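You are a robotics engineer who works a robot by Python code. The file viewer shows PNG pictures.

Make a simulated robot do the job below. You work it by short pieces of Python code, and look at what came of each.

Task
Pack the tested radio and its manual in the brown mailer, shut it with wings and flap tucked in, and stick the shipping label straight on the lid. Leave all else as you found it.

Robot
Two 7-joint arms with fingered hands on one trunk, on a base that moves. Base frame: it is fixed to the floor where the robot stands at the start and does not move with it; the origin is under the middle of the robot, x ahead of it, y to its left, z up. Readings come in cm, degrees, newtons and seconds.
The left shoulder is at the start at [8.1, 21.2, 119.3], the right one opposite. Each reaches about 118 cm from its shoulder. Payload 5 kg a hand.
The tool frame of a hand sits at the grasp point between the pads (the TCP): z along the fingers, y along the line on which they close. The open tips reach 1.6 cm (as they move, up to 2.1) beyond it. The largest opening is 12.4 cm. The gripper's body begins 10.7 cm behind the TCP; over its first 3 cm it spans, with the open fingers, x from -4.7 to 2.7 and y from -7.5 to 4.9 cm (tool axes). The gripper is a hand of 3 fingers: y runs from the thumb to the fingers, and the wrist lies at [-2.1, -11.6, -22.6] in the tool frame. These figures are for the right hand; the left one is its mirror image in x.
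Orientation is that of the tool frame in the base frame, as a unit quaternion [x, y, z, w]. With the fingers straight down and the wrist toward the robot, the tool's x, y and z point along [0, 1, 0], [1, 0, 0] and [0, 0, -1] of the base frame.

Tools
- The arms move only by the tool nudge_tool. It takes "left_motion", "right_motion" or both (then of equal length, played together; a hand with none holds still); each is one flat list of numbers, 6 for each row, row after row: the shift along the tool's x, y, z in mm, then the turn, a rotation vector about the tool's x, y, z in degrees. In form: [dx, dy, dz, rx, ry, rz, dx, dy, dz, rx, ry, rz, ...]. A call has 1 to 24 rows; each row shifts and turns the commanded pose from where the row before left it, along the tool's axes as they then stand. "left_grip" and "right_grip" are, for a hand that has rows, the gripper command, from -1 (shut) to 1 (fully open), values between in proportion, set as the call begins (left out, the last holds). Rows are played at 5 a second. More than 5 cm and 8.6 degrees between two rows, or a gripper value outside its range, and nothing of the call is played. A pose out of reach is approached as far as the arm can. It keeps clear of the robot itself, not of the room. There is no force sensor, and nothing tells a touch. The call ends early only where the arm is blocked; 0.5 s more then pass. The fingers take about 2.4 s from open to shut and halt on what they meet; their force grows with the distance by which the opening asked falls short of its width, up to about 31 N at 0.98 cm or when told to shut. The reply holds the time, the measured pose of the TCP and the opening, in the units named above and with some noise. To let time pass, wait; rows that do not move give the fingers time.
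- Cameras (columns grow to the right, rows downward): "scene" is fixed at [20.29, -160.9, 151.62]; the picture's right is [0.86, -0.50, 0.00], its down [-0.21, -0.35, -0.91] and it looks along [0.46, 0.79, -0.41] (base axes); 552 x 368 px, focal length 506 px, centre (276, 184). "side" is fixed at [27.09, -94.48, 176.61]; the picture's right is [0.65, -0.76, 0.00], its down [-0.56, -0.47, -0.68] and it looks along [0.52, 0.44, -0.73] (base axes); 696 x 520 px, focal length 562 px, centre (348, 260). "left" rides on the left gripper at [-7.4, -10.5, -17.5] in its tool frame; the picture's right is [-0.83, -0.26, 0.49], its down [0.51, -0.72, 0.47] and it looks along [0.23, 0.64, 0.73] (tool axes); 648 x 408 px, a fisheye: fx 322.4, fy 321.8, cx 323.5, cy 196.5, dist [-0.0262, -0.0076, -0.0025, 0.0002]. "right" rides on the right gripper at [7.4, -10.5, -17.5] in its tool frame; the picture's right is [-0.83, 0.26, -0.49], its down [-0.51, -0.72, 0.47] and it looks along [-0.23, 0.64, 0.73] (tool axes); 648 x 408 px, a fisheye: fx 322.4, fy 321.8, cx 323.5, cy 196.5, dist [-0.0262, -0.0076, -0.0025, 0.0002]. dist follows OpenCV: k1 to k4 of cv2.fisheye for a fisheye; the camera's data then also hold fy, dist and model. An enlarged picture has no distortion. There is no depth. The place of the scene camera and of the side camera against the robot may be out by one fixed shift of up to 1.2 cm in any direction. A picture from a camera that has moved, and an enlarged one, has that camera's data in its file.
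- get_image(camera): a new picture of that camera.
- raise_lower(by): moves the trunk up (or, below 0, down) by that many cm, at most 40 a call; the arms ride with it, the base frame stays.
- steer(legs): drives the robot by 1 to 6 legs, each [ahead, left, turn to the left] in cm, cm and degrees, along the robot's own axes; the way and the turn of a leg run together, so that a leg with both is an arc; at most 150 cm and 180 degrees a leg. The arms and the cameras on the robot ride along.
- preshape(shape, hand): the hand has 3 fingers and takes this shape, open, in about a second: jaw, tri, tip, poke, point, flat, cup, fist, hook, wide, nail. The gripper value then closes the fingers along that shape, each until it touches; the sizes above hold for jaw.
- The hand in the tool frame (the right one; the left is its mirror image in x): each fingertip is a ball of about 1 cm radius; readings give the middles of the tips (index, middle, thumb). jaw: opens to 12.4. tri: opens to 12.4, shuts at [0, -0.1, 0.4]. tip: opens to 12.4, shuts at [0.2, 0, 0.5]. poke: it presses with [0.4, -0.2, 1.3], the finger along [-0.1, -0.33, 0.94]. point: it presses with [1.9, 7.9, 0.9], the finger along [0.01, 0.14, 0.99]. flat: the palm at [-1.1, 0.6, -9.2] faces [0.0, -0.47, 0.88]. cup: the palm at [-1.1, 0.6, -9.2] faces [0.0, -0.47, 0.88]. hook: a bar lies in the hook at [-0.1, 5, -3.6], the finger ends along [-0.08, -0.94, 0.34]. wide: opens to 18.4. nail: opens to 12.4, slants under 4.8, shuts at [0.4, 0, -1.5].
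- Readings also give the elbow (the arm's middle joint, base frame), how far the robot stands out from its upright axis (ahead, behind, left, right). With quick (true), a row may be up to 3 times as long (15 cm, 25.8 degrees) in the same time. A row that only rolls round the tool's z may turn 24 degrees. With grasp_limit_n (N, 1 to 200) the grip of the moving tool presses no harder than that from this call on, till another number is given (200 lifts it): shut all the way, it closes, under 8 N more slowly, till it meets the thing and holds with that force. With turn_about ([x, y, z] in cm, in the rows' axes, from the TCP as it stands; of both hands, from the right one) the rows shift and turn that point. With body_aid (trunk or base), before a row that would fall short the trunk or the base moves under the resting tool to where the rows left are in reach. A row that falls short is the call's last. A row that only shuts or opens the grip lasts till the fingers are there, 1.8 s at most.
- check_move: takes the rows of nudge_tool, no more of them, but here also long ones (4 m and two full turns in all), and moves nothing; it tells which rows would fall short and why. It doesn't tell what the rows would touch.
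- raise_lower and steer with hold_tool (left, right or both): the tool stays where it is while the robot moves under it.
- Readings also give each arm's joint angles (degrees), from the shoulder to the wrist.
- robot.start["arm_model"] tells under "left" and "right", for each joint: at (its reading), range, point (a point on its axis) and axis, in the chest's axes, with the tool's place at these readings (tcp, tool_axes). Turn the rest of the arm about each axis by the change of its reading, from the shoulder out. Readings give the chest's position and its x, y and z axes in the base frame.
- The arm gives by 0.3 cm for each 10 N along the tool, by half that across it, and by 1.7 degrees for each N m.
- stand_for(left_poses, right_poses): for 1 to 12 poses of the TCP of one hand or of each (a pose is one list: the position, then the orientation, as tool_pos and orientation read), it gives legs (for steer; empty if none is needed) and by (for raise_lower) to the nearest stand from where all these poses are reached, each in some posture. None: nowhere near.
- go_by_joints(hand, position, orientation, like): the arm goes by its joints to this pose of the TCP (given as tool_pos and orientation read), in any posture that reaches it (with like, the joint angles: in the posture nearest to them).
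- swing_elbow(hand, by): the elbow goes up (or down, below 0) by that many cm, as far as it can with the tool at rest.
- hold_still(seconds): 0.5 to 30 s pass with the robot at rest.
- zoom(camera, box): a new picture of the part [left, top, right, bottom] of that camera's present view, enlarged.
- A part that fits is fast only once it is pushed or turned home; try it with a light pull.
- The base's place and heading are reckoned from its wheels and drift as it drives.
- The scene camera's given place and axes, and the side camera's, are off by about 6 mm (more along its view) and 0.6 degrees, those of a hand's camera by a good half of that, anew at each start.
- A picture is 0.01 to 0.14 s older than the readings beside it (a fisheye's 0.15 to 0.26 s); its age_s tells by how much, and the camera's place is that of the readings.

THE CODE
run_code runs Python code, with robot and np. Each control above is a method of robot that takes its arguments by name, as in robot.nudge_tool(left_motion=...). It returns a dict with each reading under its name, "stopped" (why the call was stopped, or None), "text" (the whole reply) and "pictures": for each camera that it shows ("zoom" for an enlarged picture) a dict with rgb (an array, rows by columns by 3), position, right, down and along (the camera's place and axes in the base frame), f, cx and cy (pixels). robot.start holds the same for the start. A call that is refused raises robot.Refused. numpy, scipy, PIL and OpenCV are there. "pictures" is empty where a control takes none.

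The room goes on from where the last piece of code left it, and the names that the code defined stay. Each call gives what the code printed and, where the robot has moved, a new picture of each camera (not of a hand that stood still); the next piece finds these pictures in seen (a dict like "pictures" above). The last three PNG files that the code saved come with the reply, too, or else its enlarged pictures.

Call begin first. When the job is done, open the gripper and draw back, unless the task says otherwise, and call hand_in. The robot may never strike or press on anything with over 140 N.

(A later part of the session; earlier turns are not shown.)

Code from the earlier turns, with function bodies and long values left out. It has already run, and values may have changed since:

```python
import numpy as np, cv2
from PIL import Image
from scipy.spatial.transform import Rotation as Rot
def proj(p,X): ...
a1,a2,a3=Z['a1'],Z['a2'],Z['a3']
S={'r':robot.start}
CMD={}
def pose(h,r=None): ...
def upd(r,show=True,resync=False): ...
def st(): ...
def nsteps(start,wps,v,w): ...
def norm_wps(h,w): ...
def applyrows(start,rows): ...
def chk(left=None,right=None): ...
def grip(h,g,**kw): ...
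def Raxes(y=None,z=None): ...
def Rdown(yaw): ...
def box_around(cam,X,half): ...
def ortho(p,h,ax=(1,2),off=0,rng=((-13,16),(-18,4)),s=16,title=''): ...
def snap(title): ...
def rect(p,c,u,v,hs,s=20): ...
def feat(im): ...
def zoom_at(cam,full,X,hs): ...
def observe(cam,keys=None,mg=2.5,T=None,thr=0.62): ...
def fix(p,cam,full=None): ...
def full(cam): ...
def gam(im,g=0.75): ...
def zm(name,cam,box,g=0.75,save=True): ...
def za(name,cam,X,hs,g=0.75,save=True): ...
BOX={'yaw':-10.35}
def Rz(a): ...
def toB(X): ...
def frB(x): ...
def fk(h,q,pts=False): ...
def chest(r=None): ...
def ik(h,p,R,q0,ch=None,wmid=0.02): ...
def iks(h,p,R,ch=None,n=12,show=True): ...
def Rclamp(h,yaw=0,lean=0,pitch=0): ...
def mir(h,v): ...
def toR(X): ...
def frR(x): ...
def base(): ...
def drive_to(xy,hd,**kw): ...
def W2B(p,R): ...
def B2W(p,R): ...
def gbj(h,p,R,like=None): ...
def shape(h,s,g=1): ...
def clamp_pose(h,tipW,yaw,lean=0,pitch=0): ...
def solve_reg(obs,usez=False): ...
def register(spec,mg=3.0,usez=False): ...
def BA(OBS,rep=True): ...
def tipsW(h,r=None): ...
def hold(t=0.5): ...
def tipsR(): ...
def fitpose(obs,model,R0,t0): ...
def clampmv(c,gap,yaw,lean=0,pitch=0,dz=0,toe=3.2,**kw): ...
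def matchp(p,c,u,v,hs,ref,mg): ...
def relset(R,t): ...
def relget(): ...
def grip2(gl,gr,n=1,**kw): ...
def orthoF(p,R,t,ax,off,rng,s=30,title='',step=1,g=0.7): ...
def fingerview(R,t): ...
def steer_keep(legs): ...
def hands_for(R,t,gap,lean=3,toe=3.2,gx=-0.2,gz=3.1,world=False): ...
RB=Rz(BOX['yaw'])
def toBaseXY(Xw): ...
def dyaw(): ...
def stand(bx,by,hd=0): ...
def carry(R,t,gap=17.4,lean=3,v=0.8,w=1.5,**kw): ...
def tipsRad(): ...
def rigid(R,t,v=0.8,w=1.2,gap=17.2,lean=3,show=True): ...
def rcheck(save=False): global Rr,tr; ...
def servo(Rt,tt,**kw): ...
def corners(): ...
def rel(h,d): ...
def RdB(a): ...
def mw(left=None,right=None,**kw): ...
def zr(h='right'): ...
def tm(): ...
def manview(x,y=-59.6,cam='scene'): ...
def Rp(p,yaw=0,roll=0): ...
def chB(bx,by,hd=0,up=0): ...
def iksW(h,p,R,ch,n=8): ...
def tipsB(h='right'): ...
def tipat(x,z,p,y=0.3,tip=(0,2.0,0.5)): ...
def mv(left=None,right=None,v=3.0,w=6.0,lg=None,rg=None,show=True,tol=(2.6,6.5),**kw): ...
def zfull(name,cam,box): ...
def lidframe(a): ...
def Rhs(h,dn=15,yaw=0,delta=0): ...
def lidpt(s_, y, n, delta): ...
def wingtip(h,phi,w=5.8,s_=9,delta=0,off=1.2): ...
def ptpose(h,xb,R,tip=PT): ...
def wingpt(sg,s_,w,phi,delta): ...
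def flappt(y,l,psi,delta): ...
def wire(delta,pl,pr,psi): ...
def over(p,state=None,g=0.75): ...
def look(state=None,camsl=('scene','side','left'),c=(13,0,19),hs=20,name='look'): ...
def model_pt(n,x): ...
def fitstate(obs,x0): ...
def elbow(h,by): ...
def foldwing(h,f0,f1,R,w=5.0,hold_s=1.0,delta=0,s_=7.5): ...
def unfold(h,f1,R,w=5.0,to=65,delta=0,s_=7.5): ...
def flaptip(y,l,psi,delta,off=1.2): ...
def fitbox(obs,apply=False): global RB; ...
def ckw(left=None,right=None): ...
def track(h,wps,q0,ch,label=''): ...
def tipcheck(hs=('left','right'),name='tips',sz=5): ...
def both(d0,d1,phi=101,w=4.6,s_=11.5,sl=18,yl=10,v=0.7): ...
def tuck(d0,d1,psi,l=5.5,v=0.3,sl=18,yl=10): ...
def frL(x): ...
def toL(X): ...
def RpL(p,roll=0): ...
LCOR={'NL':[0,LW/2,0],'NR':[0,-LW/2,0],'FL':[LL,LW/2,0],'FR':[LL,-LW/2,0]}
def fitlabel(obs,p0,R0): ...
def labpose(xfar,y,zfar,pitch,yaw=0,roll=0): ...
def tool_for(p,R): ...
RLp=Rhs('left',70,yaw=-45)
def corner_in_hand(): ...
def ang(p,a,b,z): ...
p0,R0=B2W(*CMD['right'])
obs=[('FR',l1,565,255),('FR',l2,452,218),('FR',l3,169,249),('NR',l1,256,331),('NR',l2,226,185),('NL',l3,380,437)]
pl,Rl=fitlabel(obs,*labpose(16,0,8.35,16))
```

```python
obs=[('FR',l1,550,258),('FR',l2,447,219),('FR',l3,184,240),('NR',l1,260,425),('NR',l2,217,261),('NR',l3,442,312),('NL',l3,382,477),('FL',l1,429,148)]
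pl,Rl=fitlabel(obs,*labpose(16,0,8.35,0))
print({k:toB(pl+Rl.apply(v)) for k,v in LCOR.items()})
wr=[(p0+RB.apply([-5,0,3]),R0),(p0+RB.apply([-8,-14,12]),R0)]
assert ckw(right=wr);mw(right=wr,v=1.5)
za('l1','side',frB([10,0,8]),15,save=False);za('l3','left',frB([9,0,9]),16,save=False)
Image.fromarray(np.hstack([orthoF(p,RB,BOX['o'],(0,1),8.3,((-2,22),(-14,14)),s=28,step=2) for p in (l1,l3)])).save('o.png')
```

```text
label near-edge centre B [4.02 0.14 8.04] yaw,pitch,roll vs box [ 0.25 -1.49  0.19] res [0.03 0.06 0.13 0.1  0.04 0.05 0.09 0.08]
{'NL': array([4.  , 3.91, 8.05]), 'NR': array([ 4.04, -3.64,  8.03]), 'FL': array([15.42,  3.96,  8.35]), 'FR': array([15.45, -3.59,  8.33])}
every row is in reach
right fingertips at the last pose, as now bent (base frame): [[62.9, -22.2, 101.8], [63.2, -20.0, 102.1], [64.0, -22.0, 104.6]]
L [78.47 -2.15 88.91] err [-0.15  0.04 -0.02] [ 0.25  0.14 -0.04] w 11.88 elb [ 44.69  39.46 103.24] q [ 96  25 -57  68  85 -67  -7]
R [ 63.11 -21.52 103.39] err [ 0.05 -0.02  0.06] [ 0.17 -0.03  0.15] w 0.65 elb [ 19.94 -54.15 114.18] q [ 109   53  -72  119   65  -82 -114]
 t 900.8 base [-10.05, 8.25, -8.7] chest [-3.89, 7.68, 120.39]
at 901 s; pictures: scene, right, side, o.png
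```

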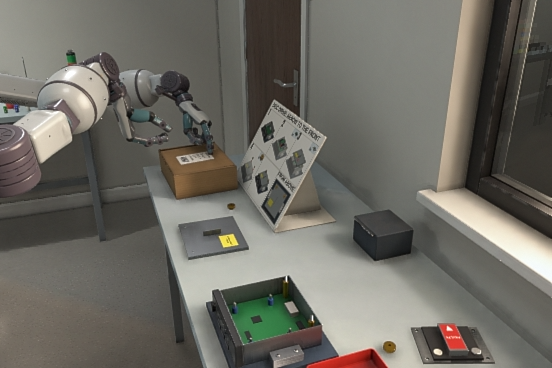

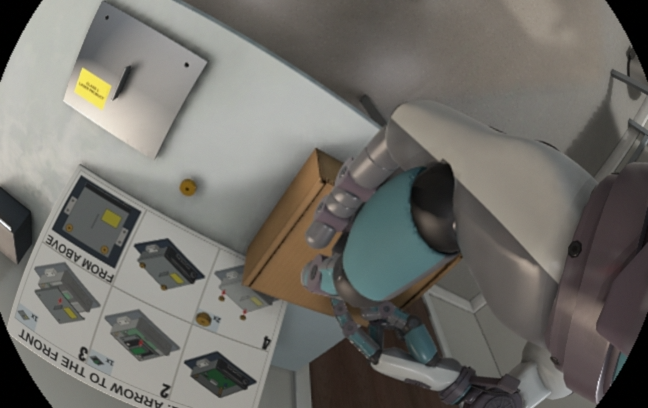

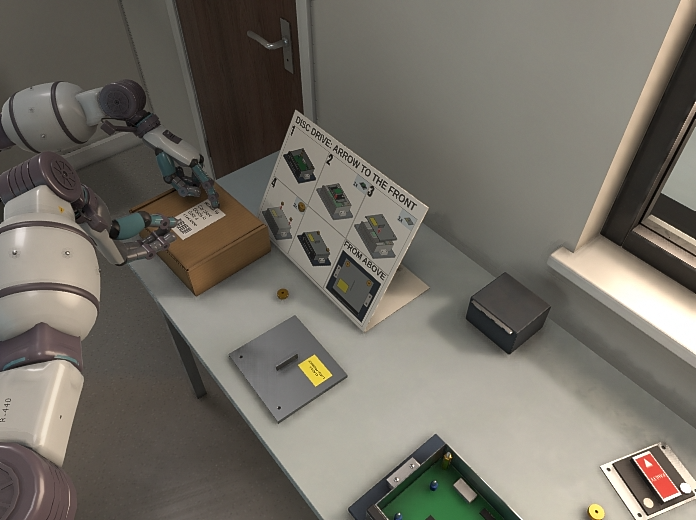

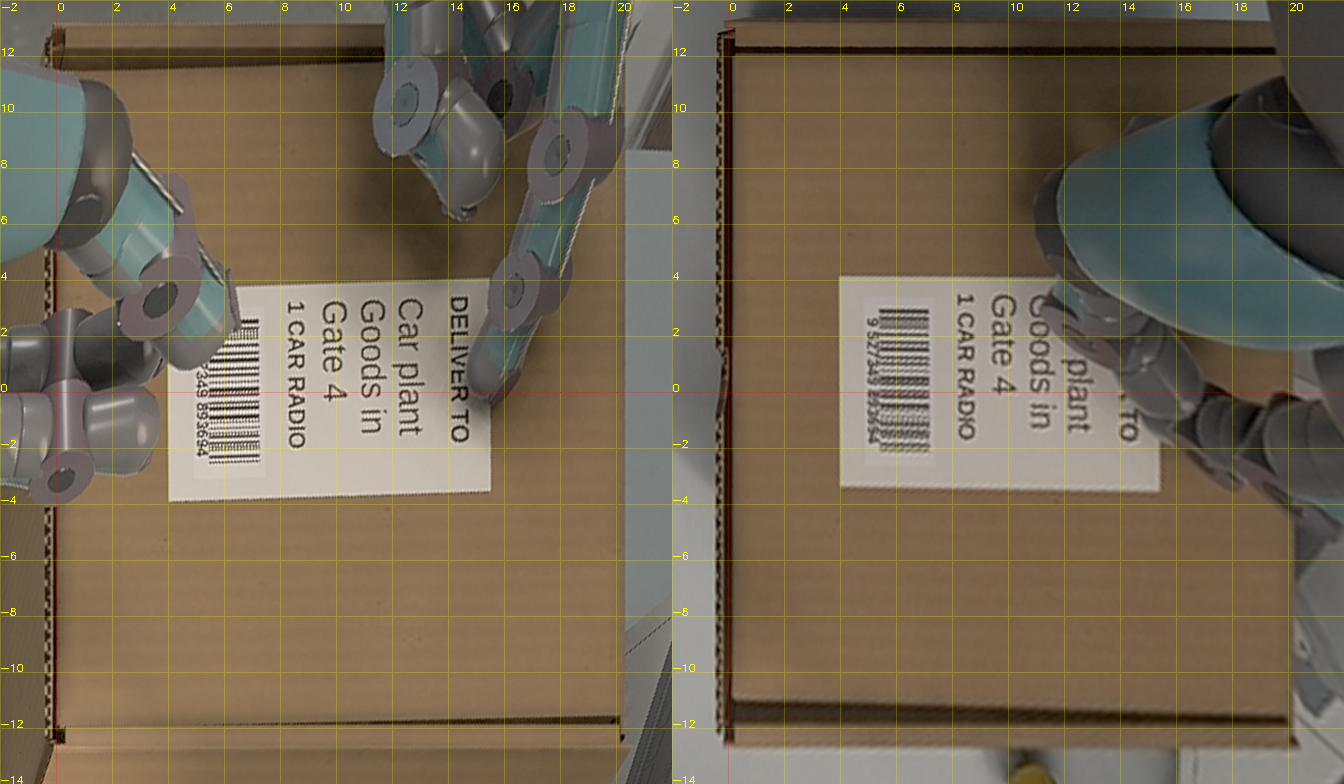

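```python
def lidz(x): return 8.04+(x-4)*0.026
def prs(x,y,depth=0.8,t=1.0,R=None,show=True):
    R=RLp if R is None else R;z=lidz(x)+1.0
    mw(left=[ptpose('left',[x,y,z+1.2],R)],v=1.2,show=False)
    mw(left=[ptpose('left',[x,y,z+0.2],R)],v=0.5,show=False)
    mw(left=[ptpose('left',[x,y,z-depth],R)],v=0.25,show=False);hold(t)
    p,Rr=pose('left');print((x,y),'tip',tipsB('left')[0],'err',p-CMD['left'][0],np.degrees((CMD['left'][1].inv()*Rr).as_rotvec()),S['r']['left_fingertips'][0])
    if show: za('pp','side',frB([10,0,9]),9)
    mw(left=[ptpose('left',[x,y,z+1.2],R)],v=0.5,show=False)
for z in (8.95,8.6):
    mw(left=[ptpose('left',[15.1,-0.1,z],RLp)],v=0.15);print(tipsB('left')[0],S['r']['left_fingertips'][0])
hold(1.0)
za('l1','side',frB([10,0,9]),9)
mw(left=[ptpose('left',[15.1,-0.1,10.6],RLp)],v=0.4,show=False)
prs(9.9,0.1,0.8,1.5)
za('l2','side',frB([10,0,9]),9)
```

```text
L [78.63 -2.03 88.63] err [0.06 0.16 0.05] [0.02 0.18 0.09] w 0.0 elb [ 44.48  39.72 102.58] q [ 96  25 -56  68  85 -67  -7]
R [ 63.09 -21.52 103.44] err [ 0.03 -0.02  0.11] [ 0.11 -0.21  0.21] w 0.65 elb [ 19.94 -54.15 114.18] q [ 109   53  -72  119   65  -82 -114]
 t 901.7 base [-10.05, 8.25, -8.7] chest [-3.94, 7.69, 120.4]
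[15.03  0.06  9.1 ] [-1.93, 7.72, -0.02]
L [78.53 -2.16 88.56] err [-0.04  0.03  0.33] [-0.56 -0.39 -0.13] w 0.0 elb [ 44.16  39.81 102.37] q [ 96  25 -56  68  85 -67  -8]
R [ 63.07 -21.52 103.44] err [ 0.01 -0.02  0.11] [ 0.11 -0.21  0.21] w 0.65 elb [ 19.94 -54.15 114.18] q [ 109   53  -72  119   65  -82 -114]
 t 902.8 base [-10.05, 8.25, -8.7] chest [-3.96, 7.68, 120.43]
[15.01 -0.21  9.18] [-1.96, 7.87, -0.06]
(9.9, 0.1) tip [9.83 0.09 9.08] err [-0.04  0.04  0.42] [-0.59 -0.15  0.21] [-1.91, 7.83, -0.1]
at 911 s; pictures: scene, left, side, l1.png, pp.png, l2.png
```

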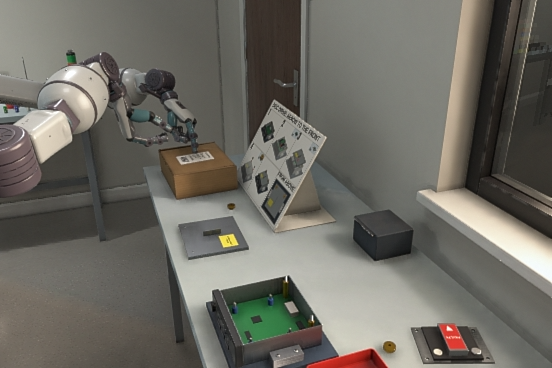

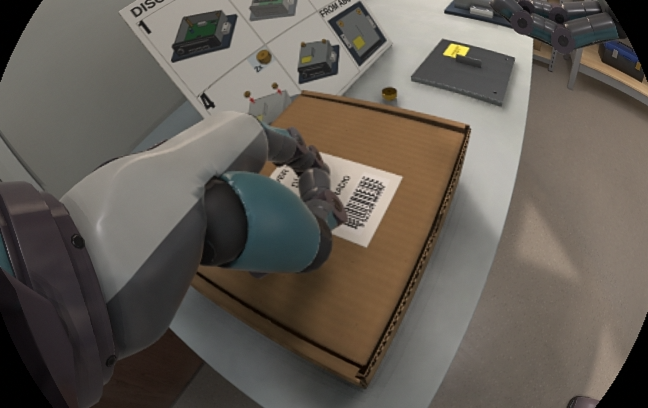

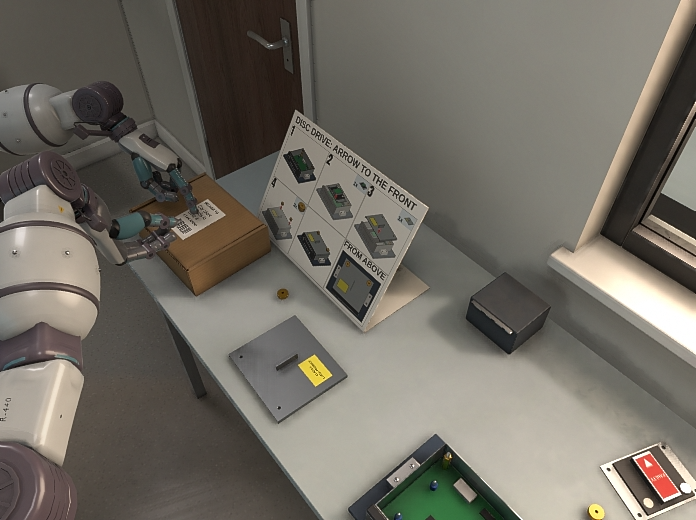

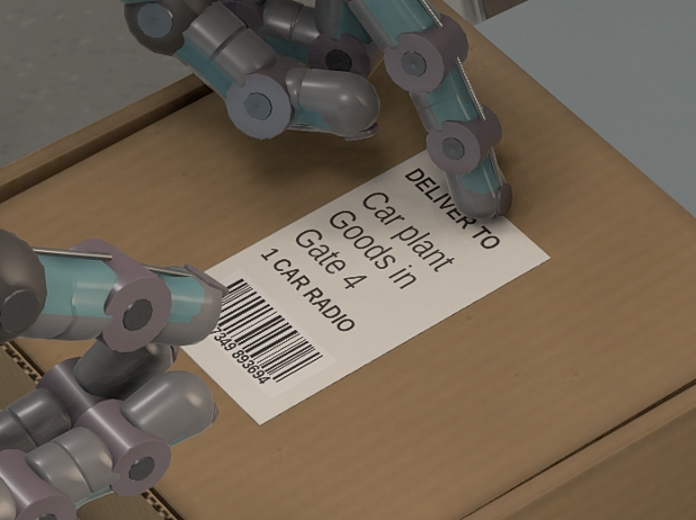

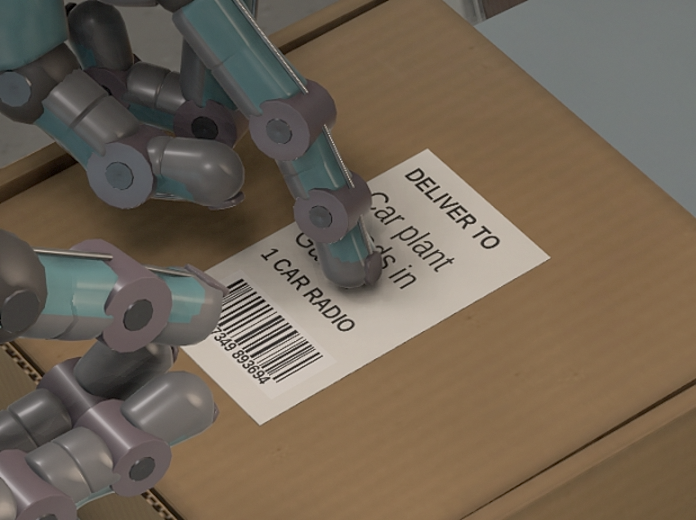

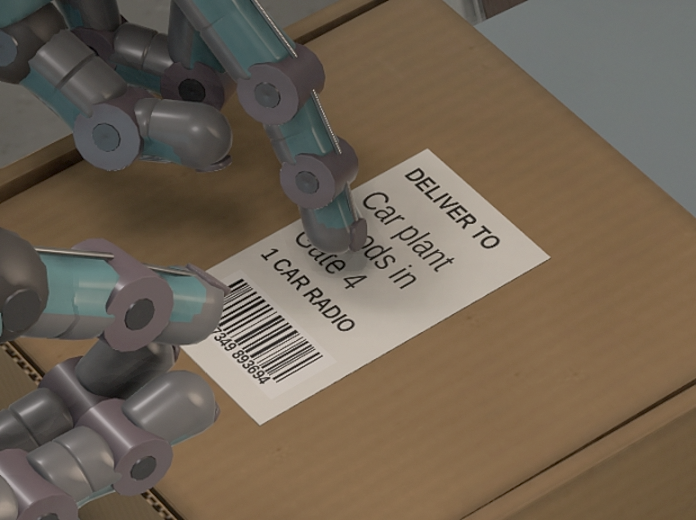

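```python
wr=[(p0+RB.apply([-12,-24,18]),R0)]
assert ckw(right=wr);mw(right=wr,v=2.5,show=False)
spots=[(5.2,0.1),(5.0,-2.7),(9.8,-2.7),(14.6,-2.7),(14.6,2.9),(9.8,2.9),(5.0,2.9),(7.4,0.1),(12.2,0.1)]
assert ckw(left=[ptpose('left',[x,y,9],RLp) for x,y in spots])
for x,y in spots: prs(x,y,0.85,1.0,show=False)
prs(9.8,0.1,1.2,2.0,show=False)
mw(left=[ptpose('left',[12,9,15],RLp)],v=1.5)
za('l1','side',frB([10,0,8]),10)
print({k:np.round(proj(l1,pl+Rl.apply(v))) for k,v in LCOR.items()})
```

```text
every row is in reach
right fingertips at the last pose, as now bent (base frame): [[57.6, -31.6, 107.7], [57.9, -29.3, 108.1], [58.7, -31.3, 110.5]]
every row is in reach
left fingertips at the last pose, as now bent (base frame): [[78.9, -8.7, 89.3], [78.1, 1.4, 94.7], [77.1, -5.1, 92.4]]
(5.2, 0.1) tip [5.11 0.13 8.92] err [-0.06  0.06  0.45] [-0.89 -0.26  0.37] [-1.87, 7.81, -0.04]
(5.0, -2.7) tip [ 5.02 -2.77  8.94] err [ 0.03 -0.02  0.55] [-0.89 -0.    0.15] [-1.88, 7.83, 0.03]
(9.8, -2.7) tip [ 9.77 -2.66  9.04] err [0.06 0.02 0.47] [-0.8  -0.22  0.24] [-1.9, 7.74, -0.03]
(14.6, -2.7) tip [14.48 -2.78  9.19] err [-0.07 -0.    0.53] [-0.62 -0.04  0.21] [-1.92, 7.82, -0.01]
(14.6, 2.9) tip [14.59  2.82  9.25] err [ 0.   -0.01  0.55] [-0.89 -0.26  0.37] [-1.88, 7.85, -0.02]
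(9.8, 2.9) tip [9.75 2.78 9.06] err [-0.03 -0.11  0.48] [-0.73 -0.08  0.23] [-1.88, 7.79, -0.07]
(5.0, 2.9) tip [4.77 2.87 9.17] err [-0.17  0.03  0.55] [-0.73 -0.08  0.23] [-1.97, 7.8, -0.2]
(7.4, 0.1) tip [ 7.26 -0.02  8.84] err [-0.03 -0.08  0.44] [-0.76 -0.21  0.49] [-1.88, 7.75, 0.08]
(12.2, 0.1) tip [12.12  0.08  9.15] err [0.02 0.04 0.57] [-0.6  -0.03  0.36] [-1.91, 7.79, 0.0]
(9.8, 0.1) tip [9.67 0.08 9.01] err [-0.06 -0.01  0.75] [-1.22 -0.25  0.58] [-1.86, 7.77, -0.02]
L [76.75  7.56 94.71] err [0.03 0.31 0.08] [0.02 0.18 0.09] w 0.02 elb [ 42.5   47.55 104.79] q [ 96  35 -53  76  90 -73  -6]
R [ 57.77 -30.87 109.26] err [ 0.01  0.   -0.07] [ 0.14 -0.1   0.33] w 0.65 elb [ 10.84 -58.62 116.98] q [ 112   66  -66  123   75  -82 -123]
 t 973.4 base [-10.05, 8.25, -8.7] chest [-3.88, 7.72, 120.32]
{'NL': array([154., 282.]), 'NR': array([262., 390.]), 'FL': array([417., 137.]), 'FR': array([528., 237.])}
at 973 s; pictures: scene, right, left, side, l1.png
```

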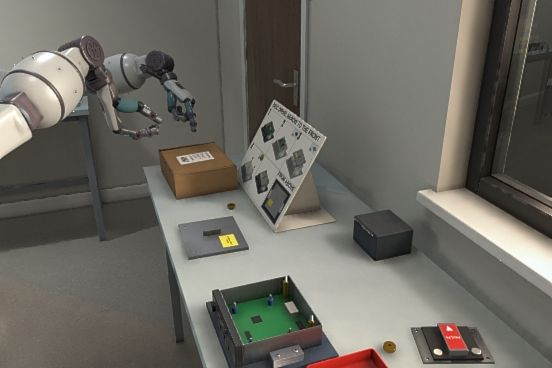

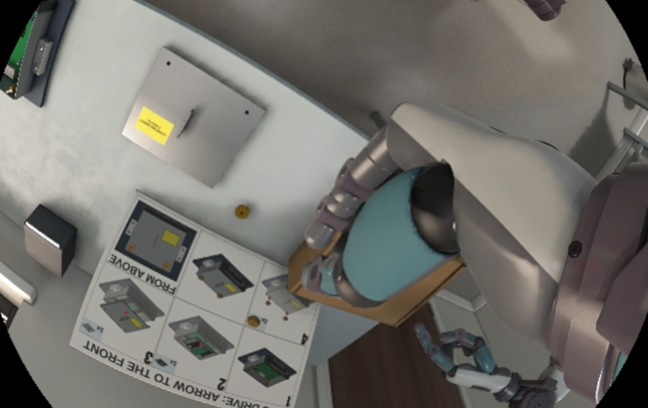

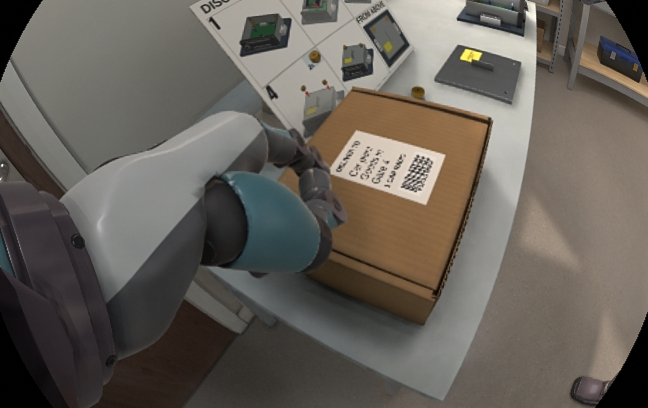

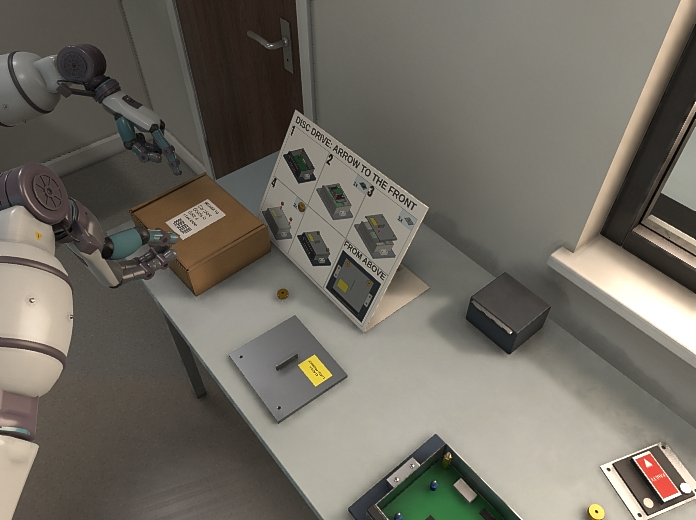

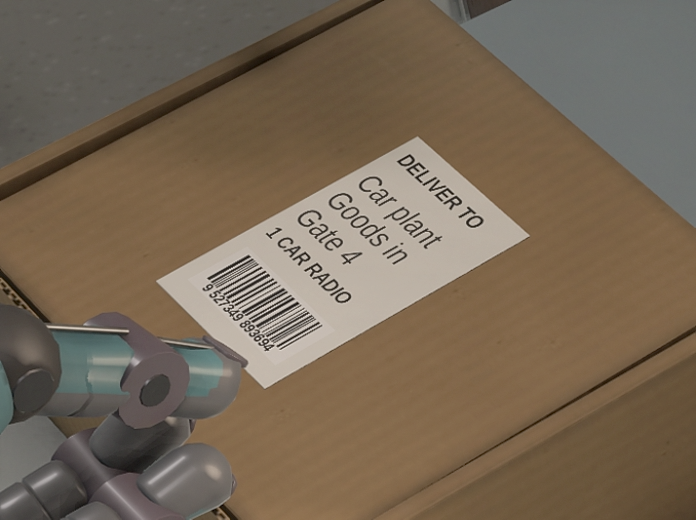

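```python
RLq=RLp*Rot.from_euler('x',-9,degrees=True)
print('tool y z-comp',RLp.apply([0,1,0])[2],RLq.apply([0,1,0])[2])
if RLq.apply([0,1,0])[2]<0: RLq=RLp*Rot.from_euler('x',9,degrees=True)
z=lidz(10)+1.0
wl=[ptpose('left',[10.6,0.1,z+1.5],RLq)]
assert ckw(left=wl+[ptpose('left',[9.6,0.1,z-0.4],RLq)])
za('a1','side',frB([12,-2,8]),6,save=False)
mw(left=wl,v=1.2,w=3,show=False);print(tipsB('left'))
mw(left=[ptpose('left',[10.6,0.1,z-0.4],RLq)],v=0.25);hold(0.5);print(tipsB('left')[0])
za('a2','side',frB([12,-2,8]),6,save=False)
mw(left=[ptpose('left',[9.4,0.1,z-0.42],RLq)],v=0.15);hold(0.5);print(tipsB('left')[0],S['r']['left_fingertips'][0])
za('a3','side',frB([12,-2,8]),6,save=False)
mw(left=[ptpose('left',[9.6,0.1,z+2],RLq)],v=0.4,show=False)
za('a4','side',frB([12,-2,8]),6,save=False)
Image.fromarray(np.vstack([np.hstack([gam(a1['rgb'],.75),gam(a2['rgb'],.75)]),np.hstack([gam(a3['rgb'],.75),gam(a4['rgb'],.75)])])).save('rub.png')
```

```text
tool y z-comp 0.0 0.14700031243489609
every row is in reach
left fingertips at the last pose, as now bent (base frame): [[76.4, -8.4, 89.2], [74.5, 2.3, 93.2], [74.0, -4.5, 91.7]]
[[10.33  0.28 10.95]
 [ 7.04 10.53 15.01]
 [ 7.46  3.8  13.47]]
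L [73.85 -1.54 87.39] err [-0.01  0.17  0.11] [ 0.11 -0.12  0.01] w 0.02 elb [40.53 46.05 98.97] q [ 88  33 -55  84  81 -57   0]
R [ 57.76 -30.87 109.26] err [ 0.    0.   -0.07] [ 0.14 -0.1   0.33] w 0.65 elb [ 10.95 -58.8  117.06] q [ 112   66  -66  123   75  -82 -123]
 t 977.8 base [-10.05, 8.25, -8.7] chest [-3.89, 7.71, 120.32]
[10.53  0.24  8.96]
L [72.69 -1.51 87.5 ] err [0.02 0.04 0.24] [ 0.06 -0.25  0.15] w 11.9 elb [39.76 46.5  98.35] q [ 87  34 -54  86  81 -56   2]
R [ 57.77 -30.89 109.25] err [ 0.01 -0.02 -0.08] [ 0.14 -0.1   0.33] w 0.65 elb [ 10.95 -58.8  117.06] q [ 112   66  -66  123   75  -82 -123]
 t 980.5 base [-10.05, 8.25, -8.7] chest [-3.88, 7.69, 120.32]
[9.21 0.15 9.02] [-1.88, 7.64, 0.05]
at 983 s; pictures: scene, left, side, rub.png
```

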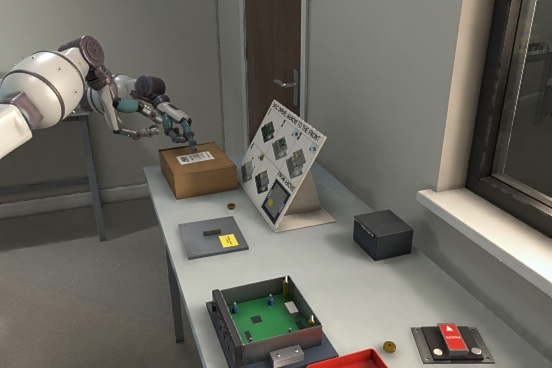

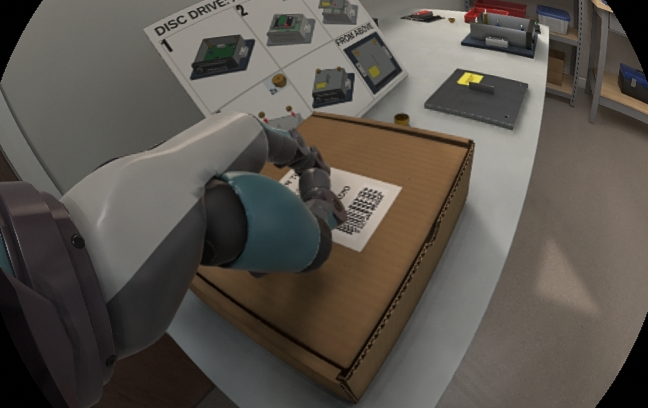

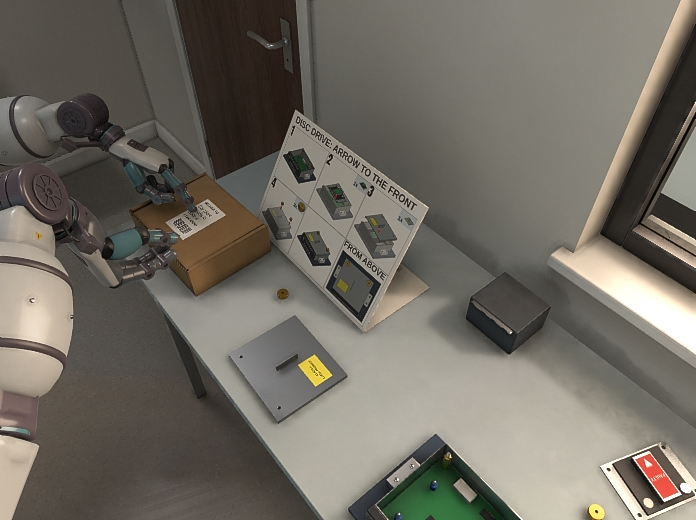

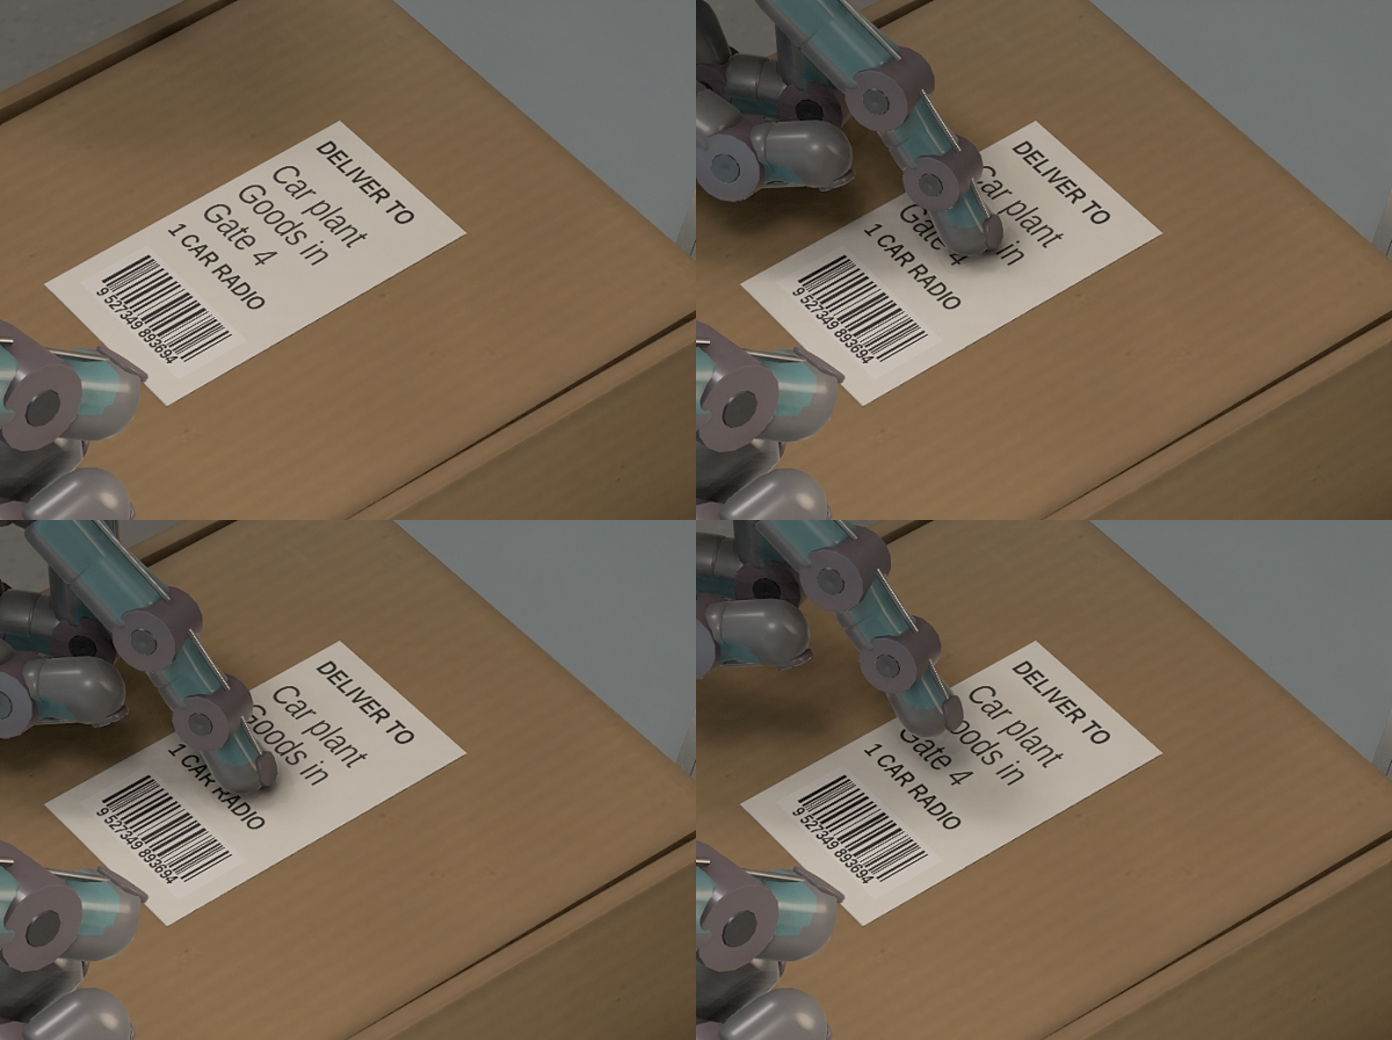

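```python
wl=[ptpose('left',[6,8,18],RLp),ptpose('left',[-4,12,20],Rhs('left',45,yaw=0))]
assert ckw(left=wl);mw(left=wl,v=2,w=5)
wr=[(p0+RB.apply([-14,-34,24]),R0)]
assert ckw(right=wr);mw(right=wr,v=2.5,show=False)
za('k1','scene',frB([1,-9,6]),6);za('k2','side',frB([1,-8,6]),7);za('k3','left',frB([3,0,6]),15)
```

```text
every row is in reach
left fingertips at the last pose, as now bent (base frame): [[64.4, 5.1, 100.5], [56.9, 13.4, 103.0], [60.7, 7.6, 103.0]]
L [56.99  7.49 99.34] err [-0.08  0.03  0.38] [ 0.13 -0.41 -0.04] w 0.0 elb [ 28.02  64.27 101.7 ] q [ 76  58 -45 128  59 -54  78]
R [ 57.74 -30.89 109.27] err [-0.02 -0.02 -0.06] [ 0.16 -0.16  0.15] w 0.65 elb [ 10.95 -58.8  117.06] q [ 112   66  -66  123   75  -82 -123]
 t 986.7 base [-10.06, 8.25, -8.7] chest [-3.89, 7.71, 120.2]
every row is in reach
right fingertips at the last pose, as now bent (base frame): [[54.3, -41.2, 113.7], [54.7, -39.0, 114.1], [55.5, -40.9, 116.5]]
at 988 s; pictures: scene, right, left, side, k1.png, k2.png, k3.png
```

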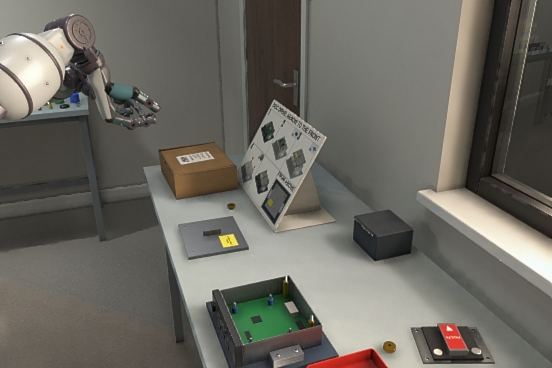

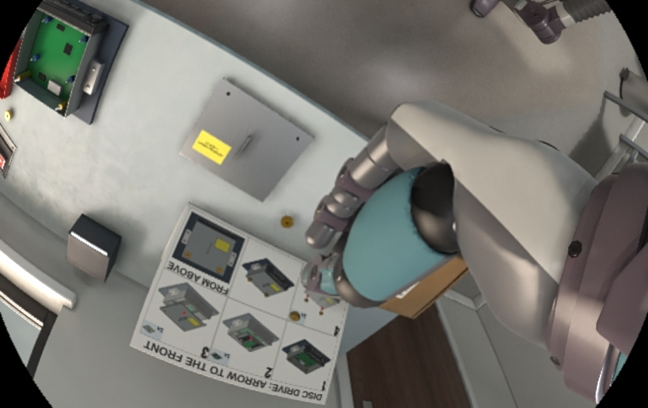

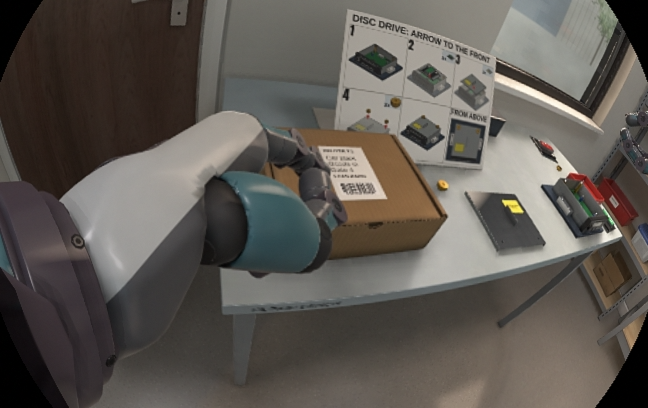

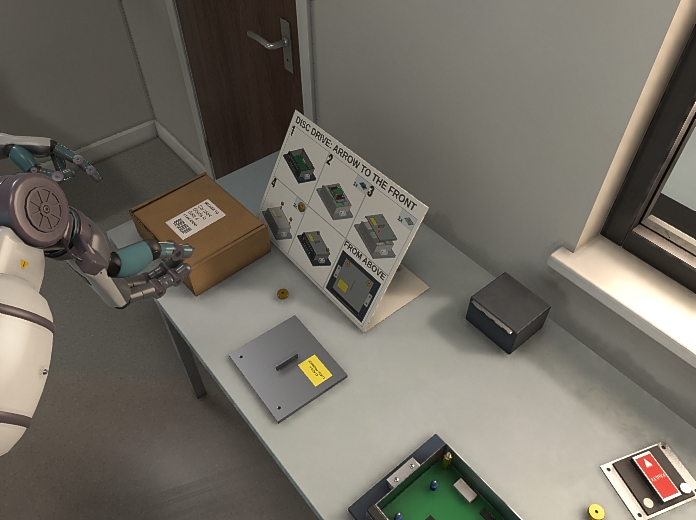

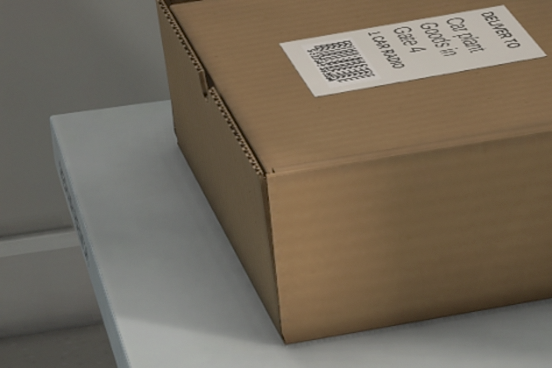

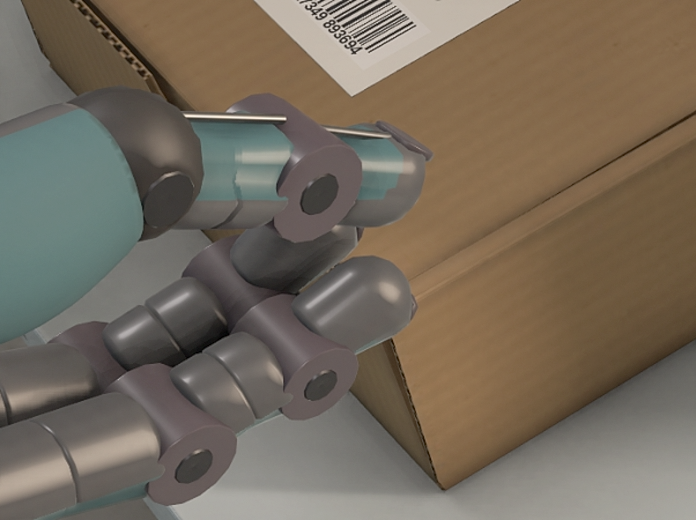

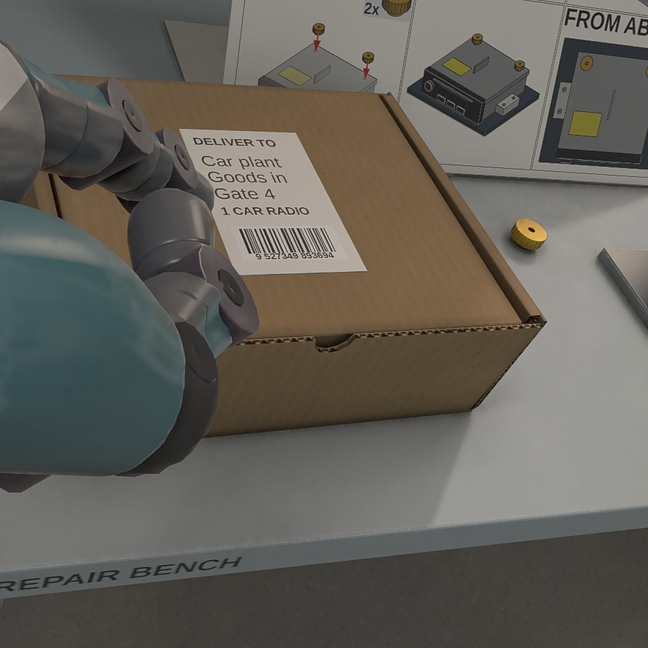

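```python
RLw=Rhs('left',28,yaw=35)
wl=[ptpose('left',[-6,6,14],RLw),ptpose('left',[-4,3,7.6],RLw),ptpose('left',[-2.2,3,7.1],RLw)]
assert ckw(left=wl+[ptpose('left',[-1.15,3,7.1],RLw)])
mw(left=wl,v=1.3,w=5,show=False)
mw(left=[ptpose('left',[-1.15,3,7.1],RLw)],v=0.15);hold(0.7);print(tipsB('left')[0])
mw(left=[ptpose('left',[-4,3,7.8],RLw)],v=0.6,show=False)
wl=[ptpose('left',[-6,8,18],RLw),ptpose('left',[-5,22,34],Rhs('left',45,yaw=0))]
assert ckw(left=wl);mw(left=wl,v=2.5,show=False)
S['r']=robot.preshape(shape='jaw',hand='left')
grip2(1,1,grasp_limit_n=200)
r=robot.steer(legs=[[-14,0,0]]);upd(r,resync=True)
hold(5)
za('k1','scene',frB([8,-2,5]),11);za('k2','side',frB([9,0,5]),16);za('k3','left',frB([8,0,6]),22)
```

```text
every row is in reach
left fingertips at the last pose, as now bent (base frame): [[66.1, -4.2, 87.5], [54.9, -1.3, 87.9], [61.3, -3.7, 89.4]]
L [58.65 -6.88 85.92] err [-0.26  0.09  0.19] [ 0.25 -0.22  0.36] w 11.9 elb [23.18 45.22 80.23] q [ 54  28 -50 123 -12 -66 123]
R [ 54.49 -40.47 115.41] err [0.05 0.04 0.08] [ 0.11 -0.21  0.21] w 0.65 elb [  3.35 -60.49 119.57] q [ 114   75  -62  119   84  -84 -135]
 t 993.8 base [-10.06, 8.25, -8.7] chest [-3.85, 7.66, 120.37]
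[-1.56  3.05  7.34]
every row is in reach
left fingertips at the last pose, as now bent (base frame): [[64.8, 15.1, 114.5], [57.3, 23.4, 117.0], [61.1, 17.6, 117.0]]
L [ 57.48  17.5  113.1 ] err [ 0.06 -0.01  0.14] [ 0.08 -0.11  0.02] w 11.7 elb [ 25.2   68.37 107.86] q [ 79  66 -29 126  82 -62  67]
R [ 54.54 -40.47 115.39] err [0.1  0.04 0.06] [ 0.08 -0.28  0.38] w 12.1 elb [  3.08 -61.03 119.55] q [ 114   75  -62  119   84  -84 -135]
 t 1002.7 base [-10.05, 8.25, -8.7] chest [-3.8, 7.7, 120.4]
L [ 43.49  19.48 113.18] err [0. 0. 0.] [0. 0. 0.] w 11.7 elb [ 11.12  70.34 107.82] q [ 79  66 -29 126  82 -62  67]
R [ 40.89 -38.55 115.34] err [0. 0. 0.] [0. 0. 0.] w 12.1 elb [-10.36 -58.7  119.45] q [ 114   75  -62  119   84  -84 -135]
 t 1004.7 base [-24.14, 10.88, -8.9] chest [-17.59, 9.74, 120.34]
at 1011 s; pictures: scene, right, left, side, k1.png, k2.png, k3.png
```

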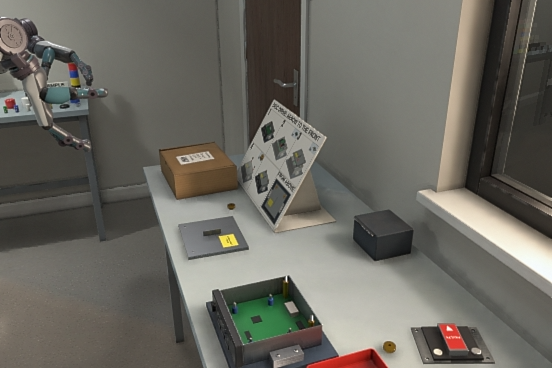

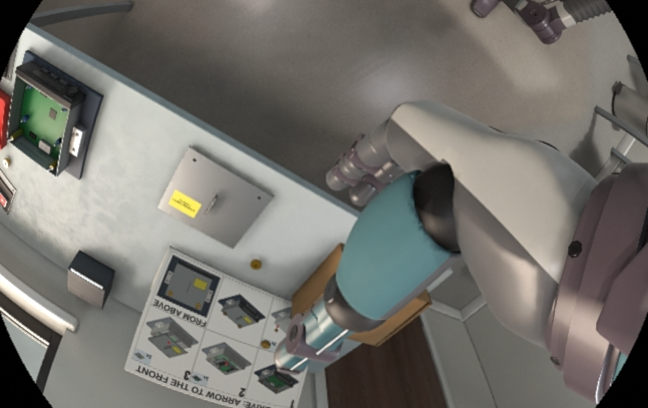

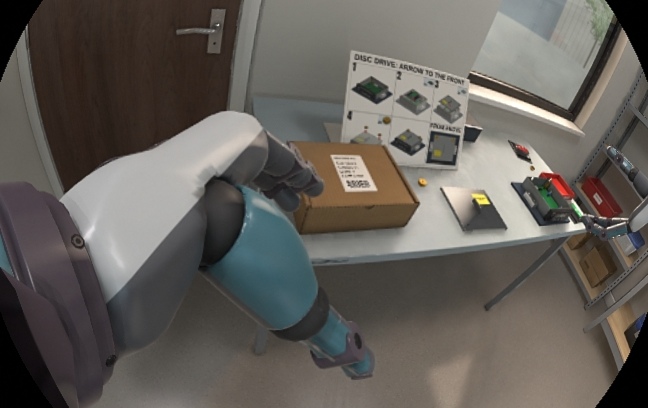

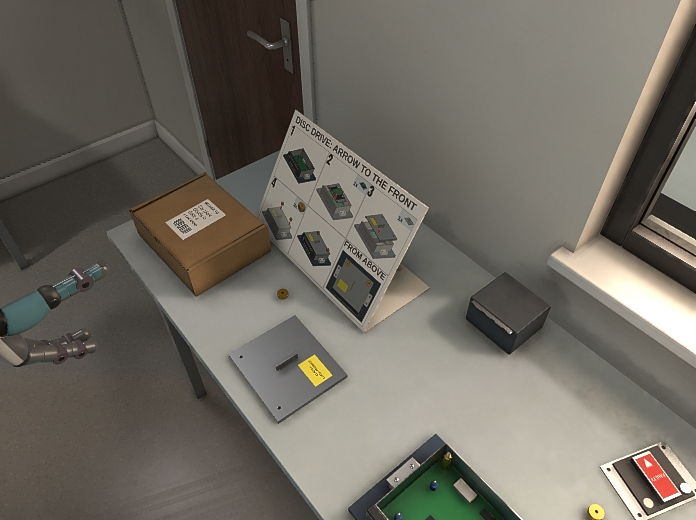

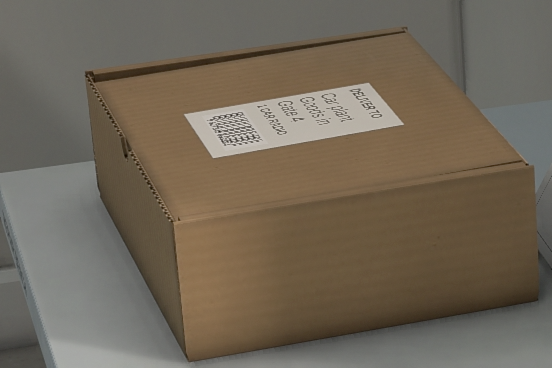

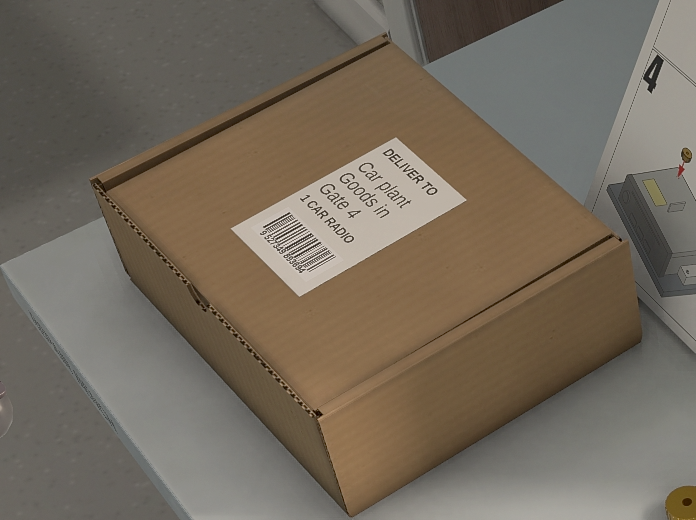

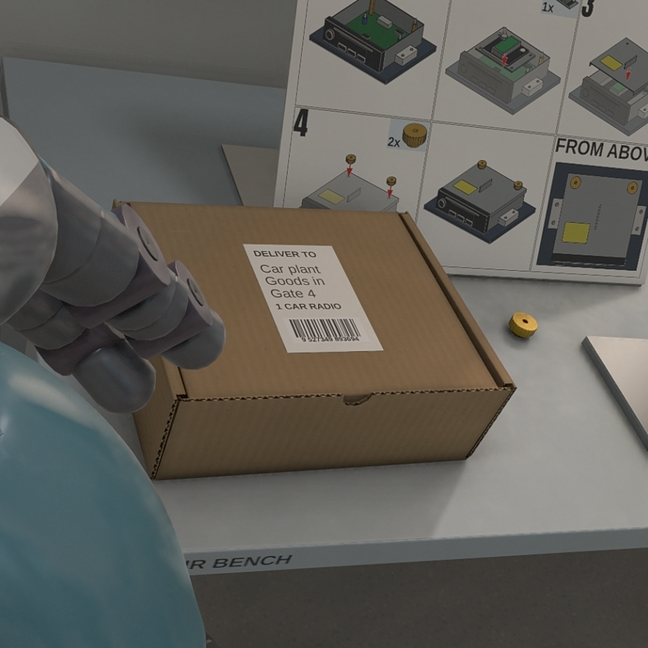

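```python
k2a=k2['rgb'].astype(float)
hold(20)
za('k2','side',frB([9,0,5]),16,save=False)
print('mean change over 20 s',np.abs(cv2.GaussianBlur(k2['rgb'].astype(float)-k2a,(0,0),2)).mean())
obs=[('NL',k2,232,228),('NR',k2,301,296),('FL',k2,397,137),('FR',k2,467,199),('NL',k1,184,114),('NR',k1,212,158),('FL',k1,368,83),('FR',k1,405,124),('NL',k3,287,352),('NR',k3,383,350),('FL',k3,244,244),('FR',k3,330,245)]
fitlabel(obs[:8],*labpose(15.4,0,8.3,0))
rows=[]
for cam in('side','scene'):
    a=robot.start['pictures'][cam]['rgb'];b=robot.get_image(camera=cam)['pictures'][cam]['rgb']
    d=np.clip(np.abs(cv2.GaussianBlur(a.astype(float),(0,0),1)-cv2.GaussianBlur(b.astype(float)*a.mean()/b.mean(),(0,0),1))*4,0,255).astype('u1')
    rows.append(cv2.resize(np.hstack([a,b,d]),(1950,int(1950/3*a.shape[0]/a.shape[1]))))
Image.fromarray(np.vstack(rows)).save('cmp.png')
```

```text
mean change over 20 s 0.20647585675082444
label near-edge centre B [ 4.07 -0.01  8.16] yaw,pitch,roll vs box [ 0.59 -1.23 -0.01] res [0.09 0.08 0.05 0.04 0.02 0.11 0.09 0.01]
at 1033 s; pictures: scene, side, cmp.png
```

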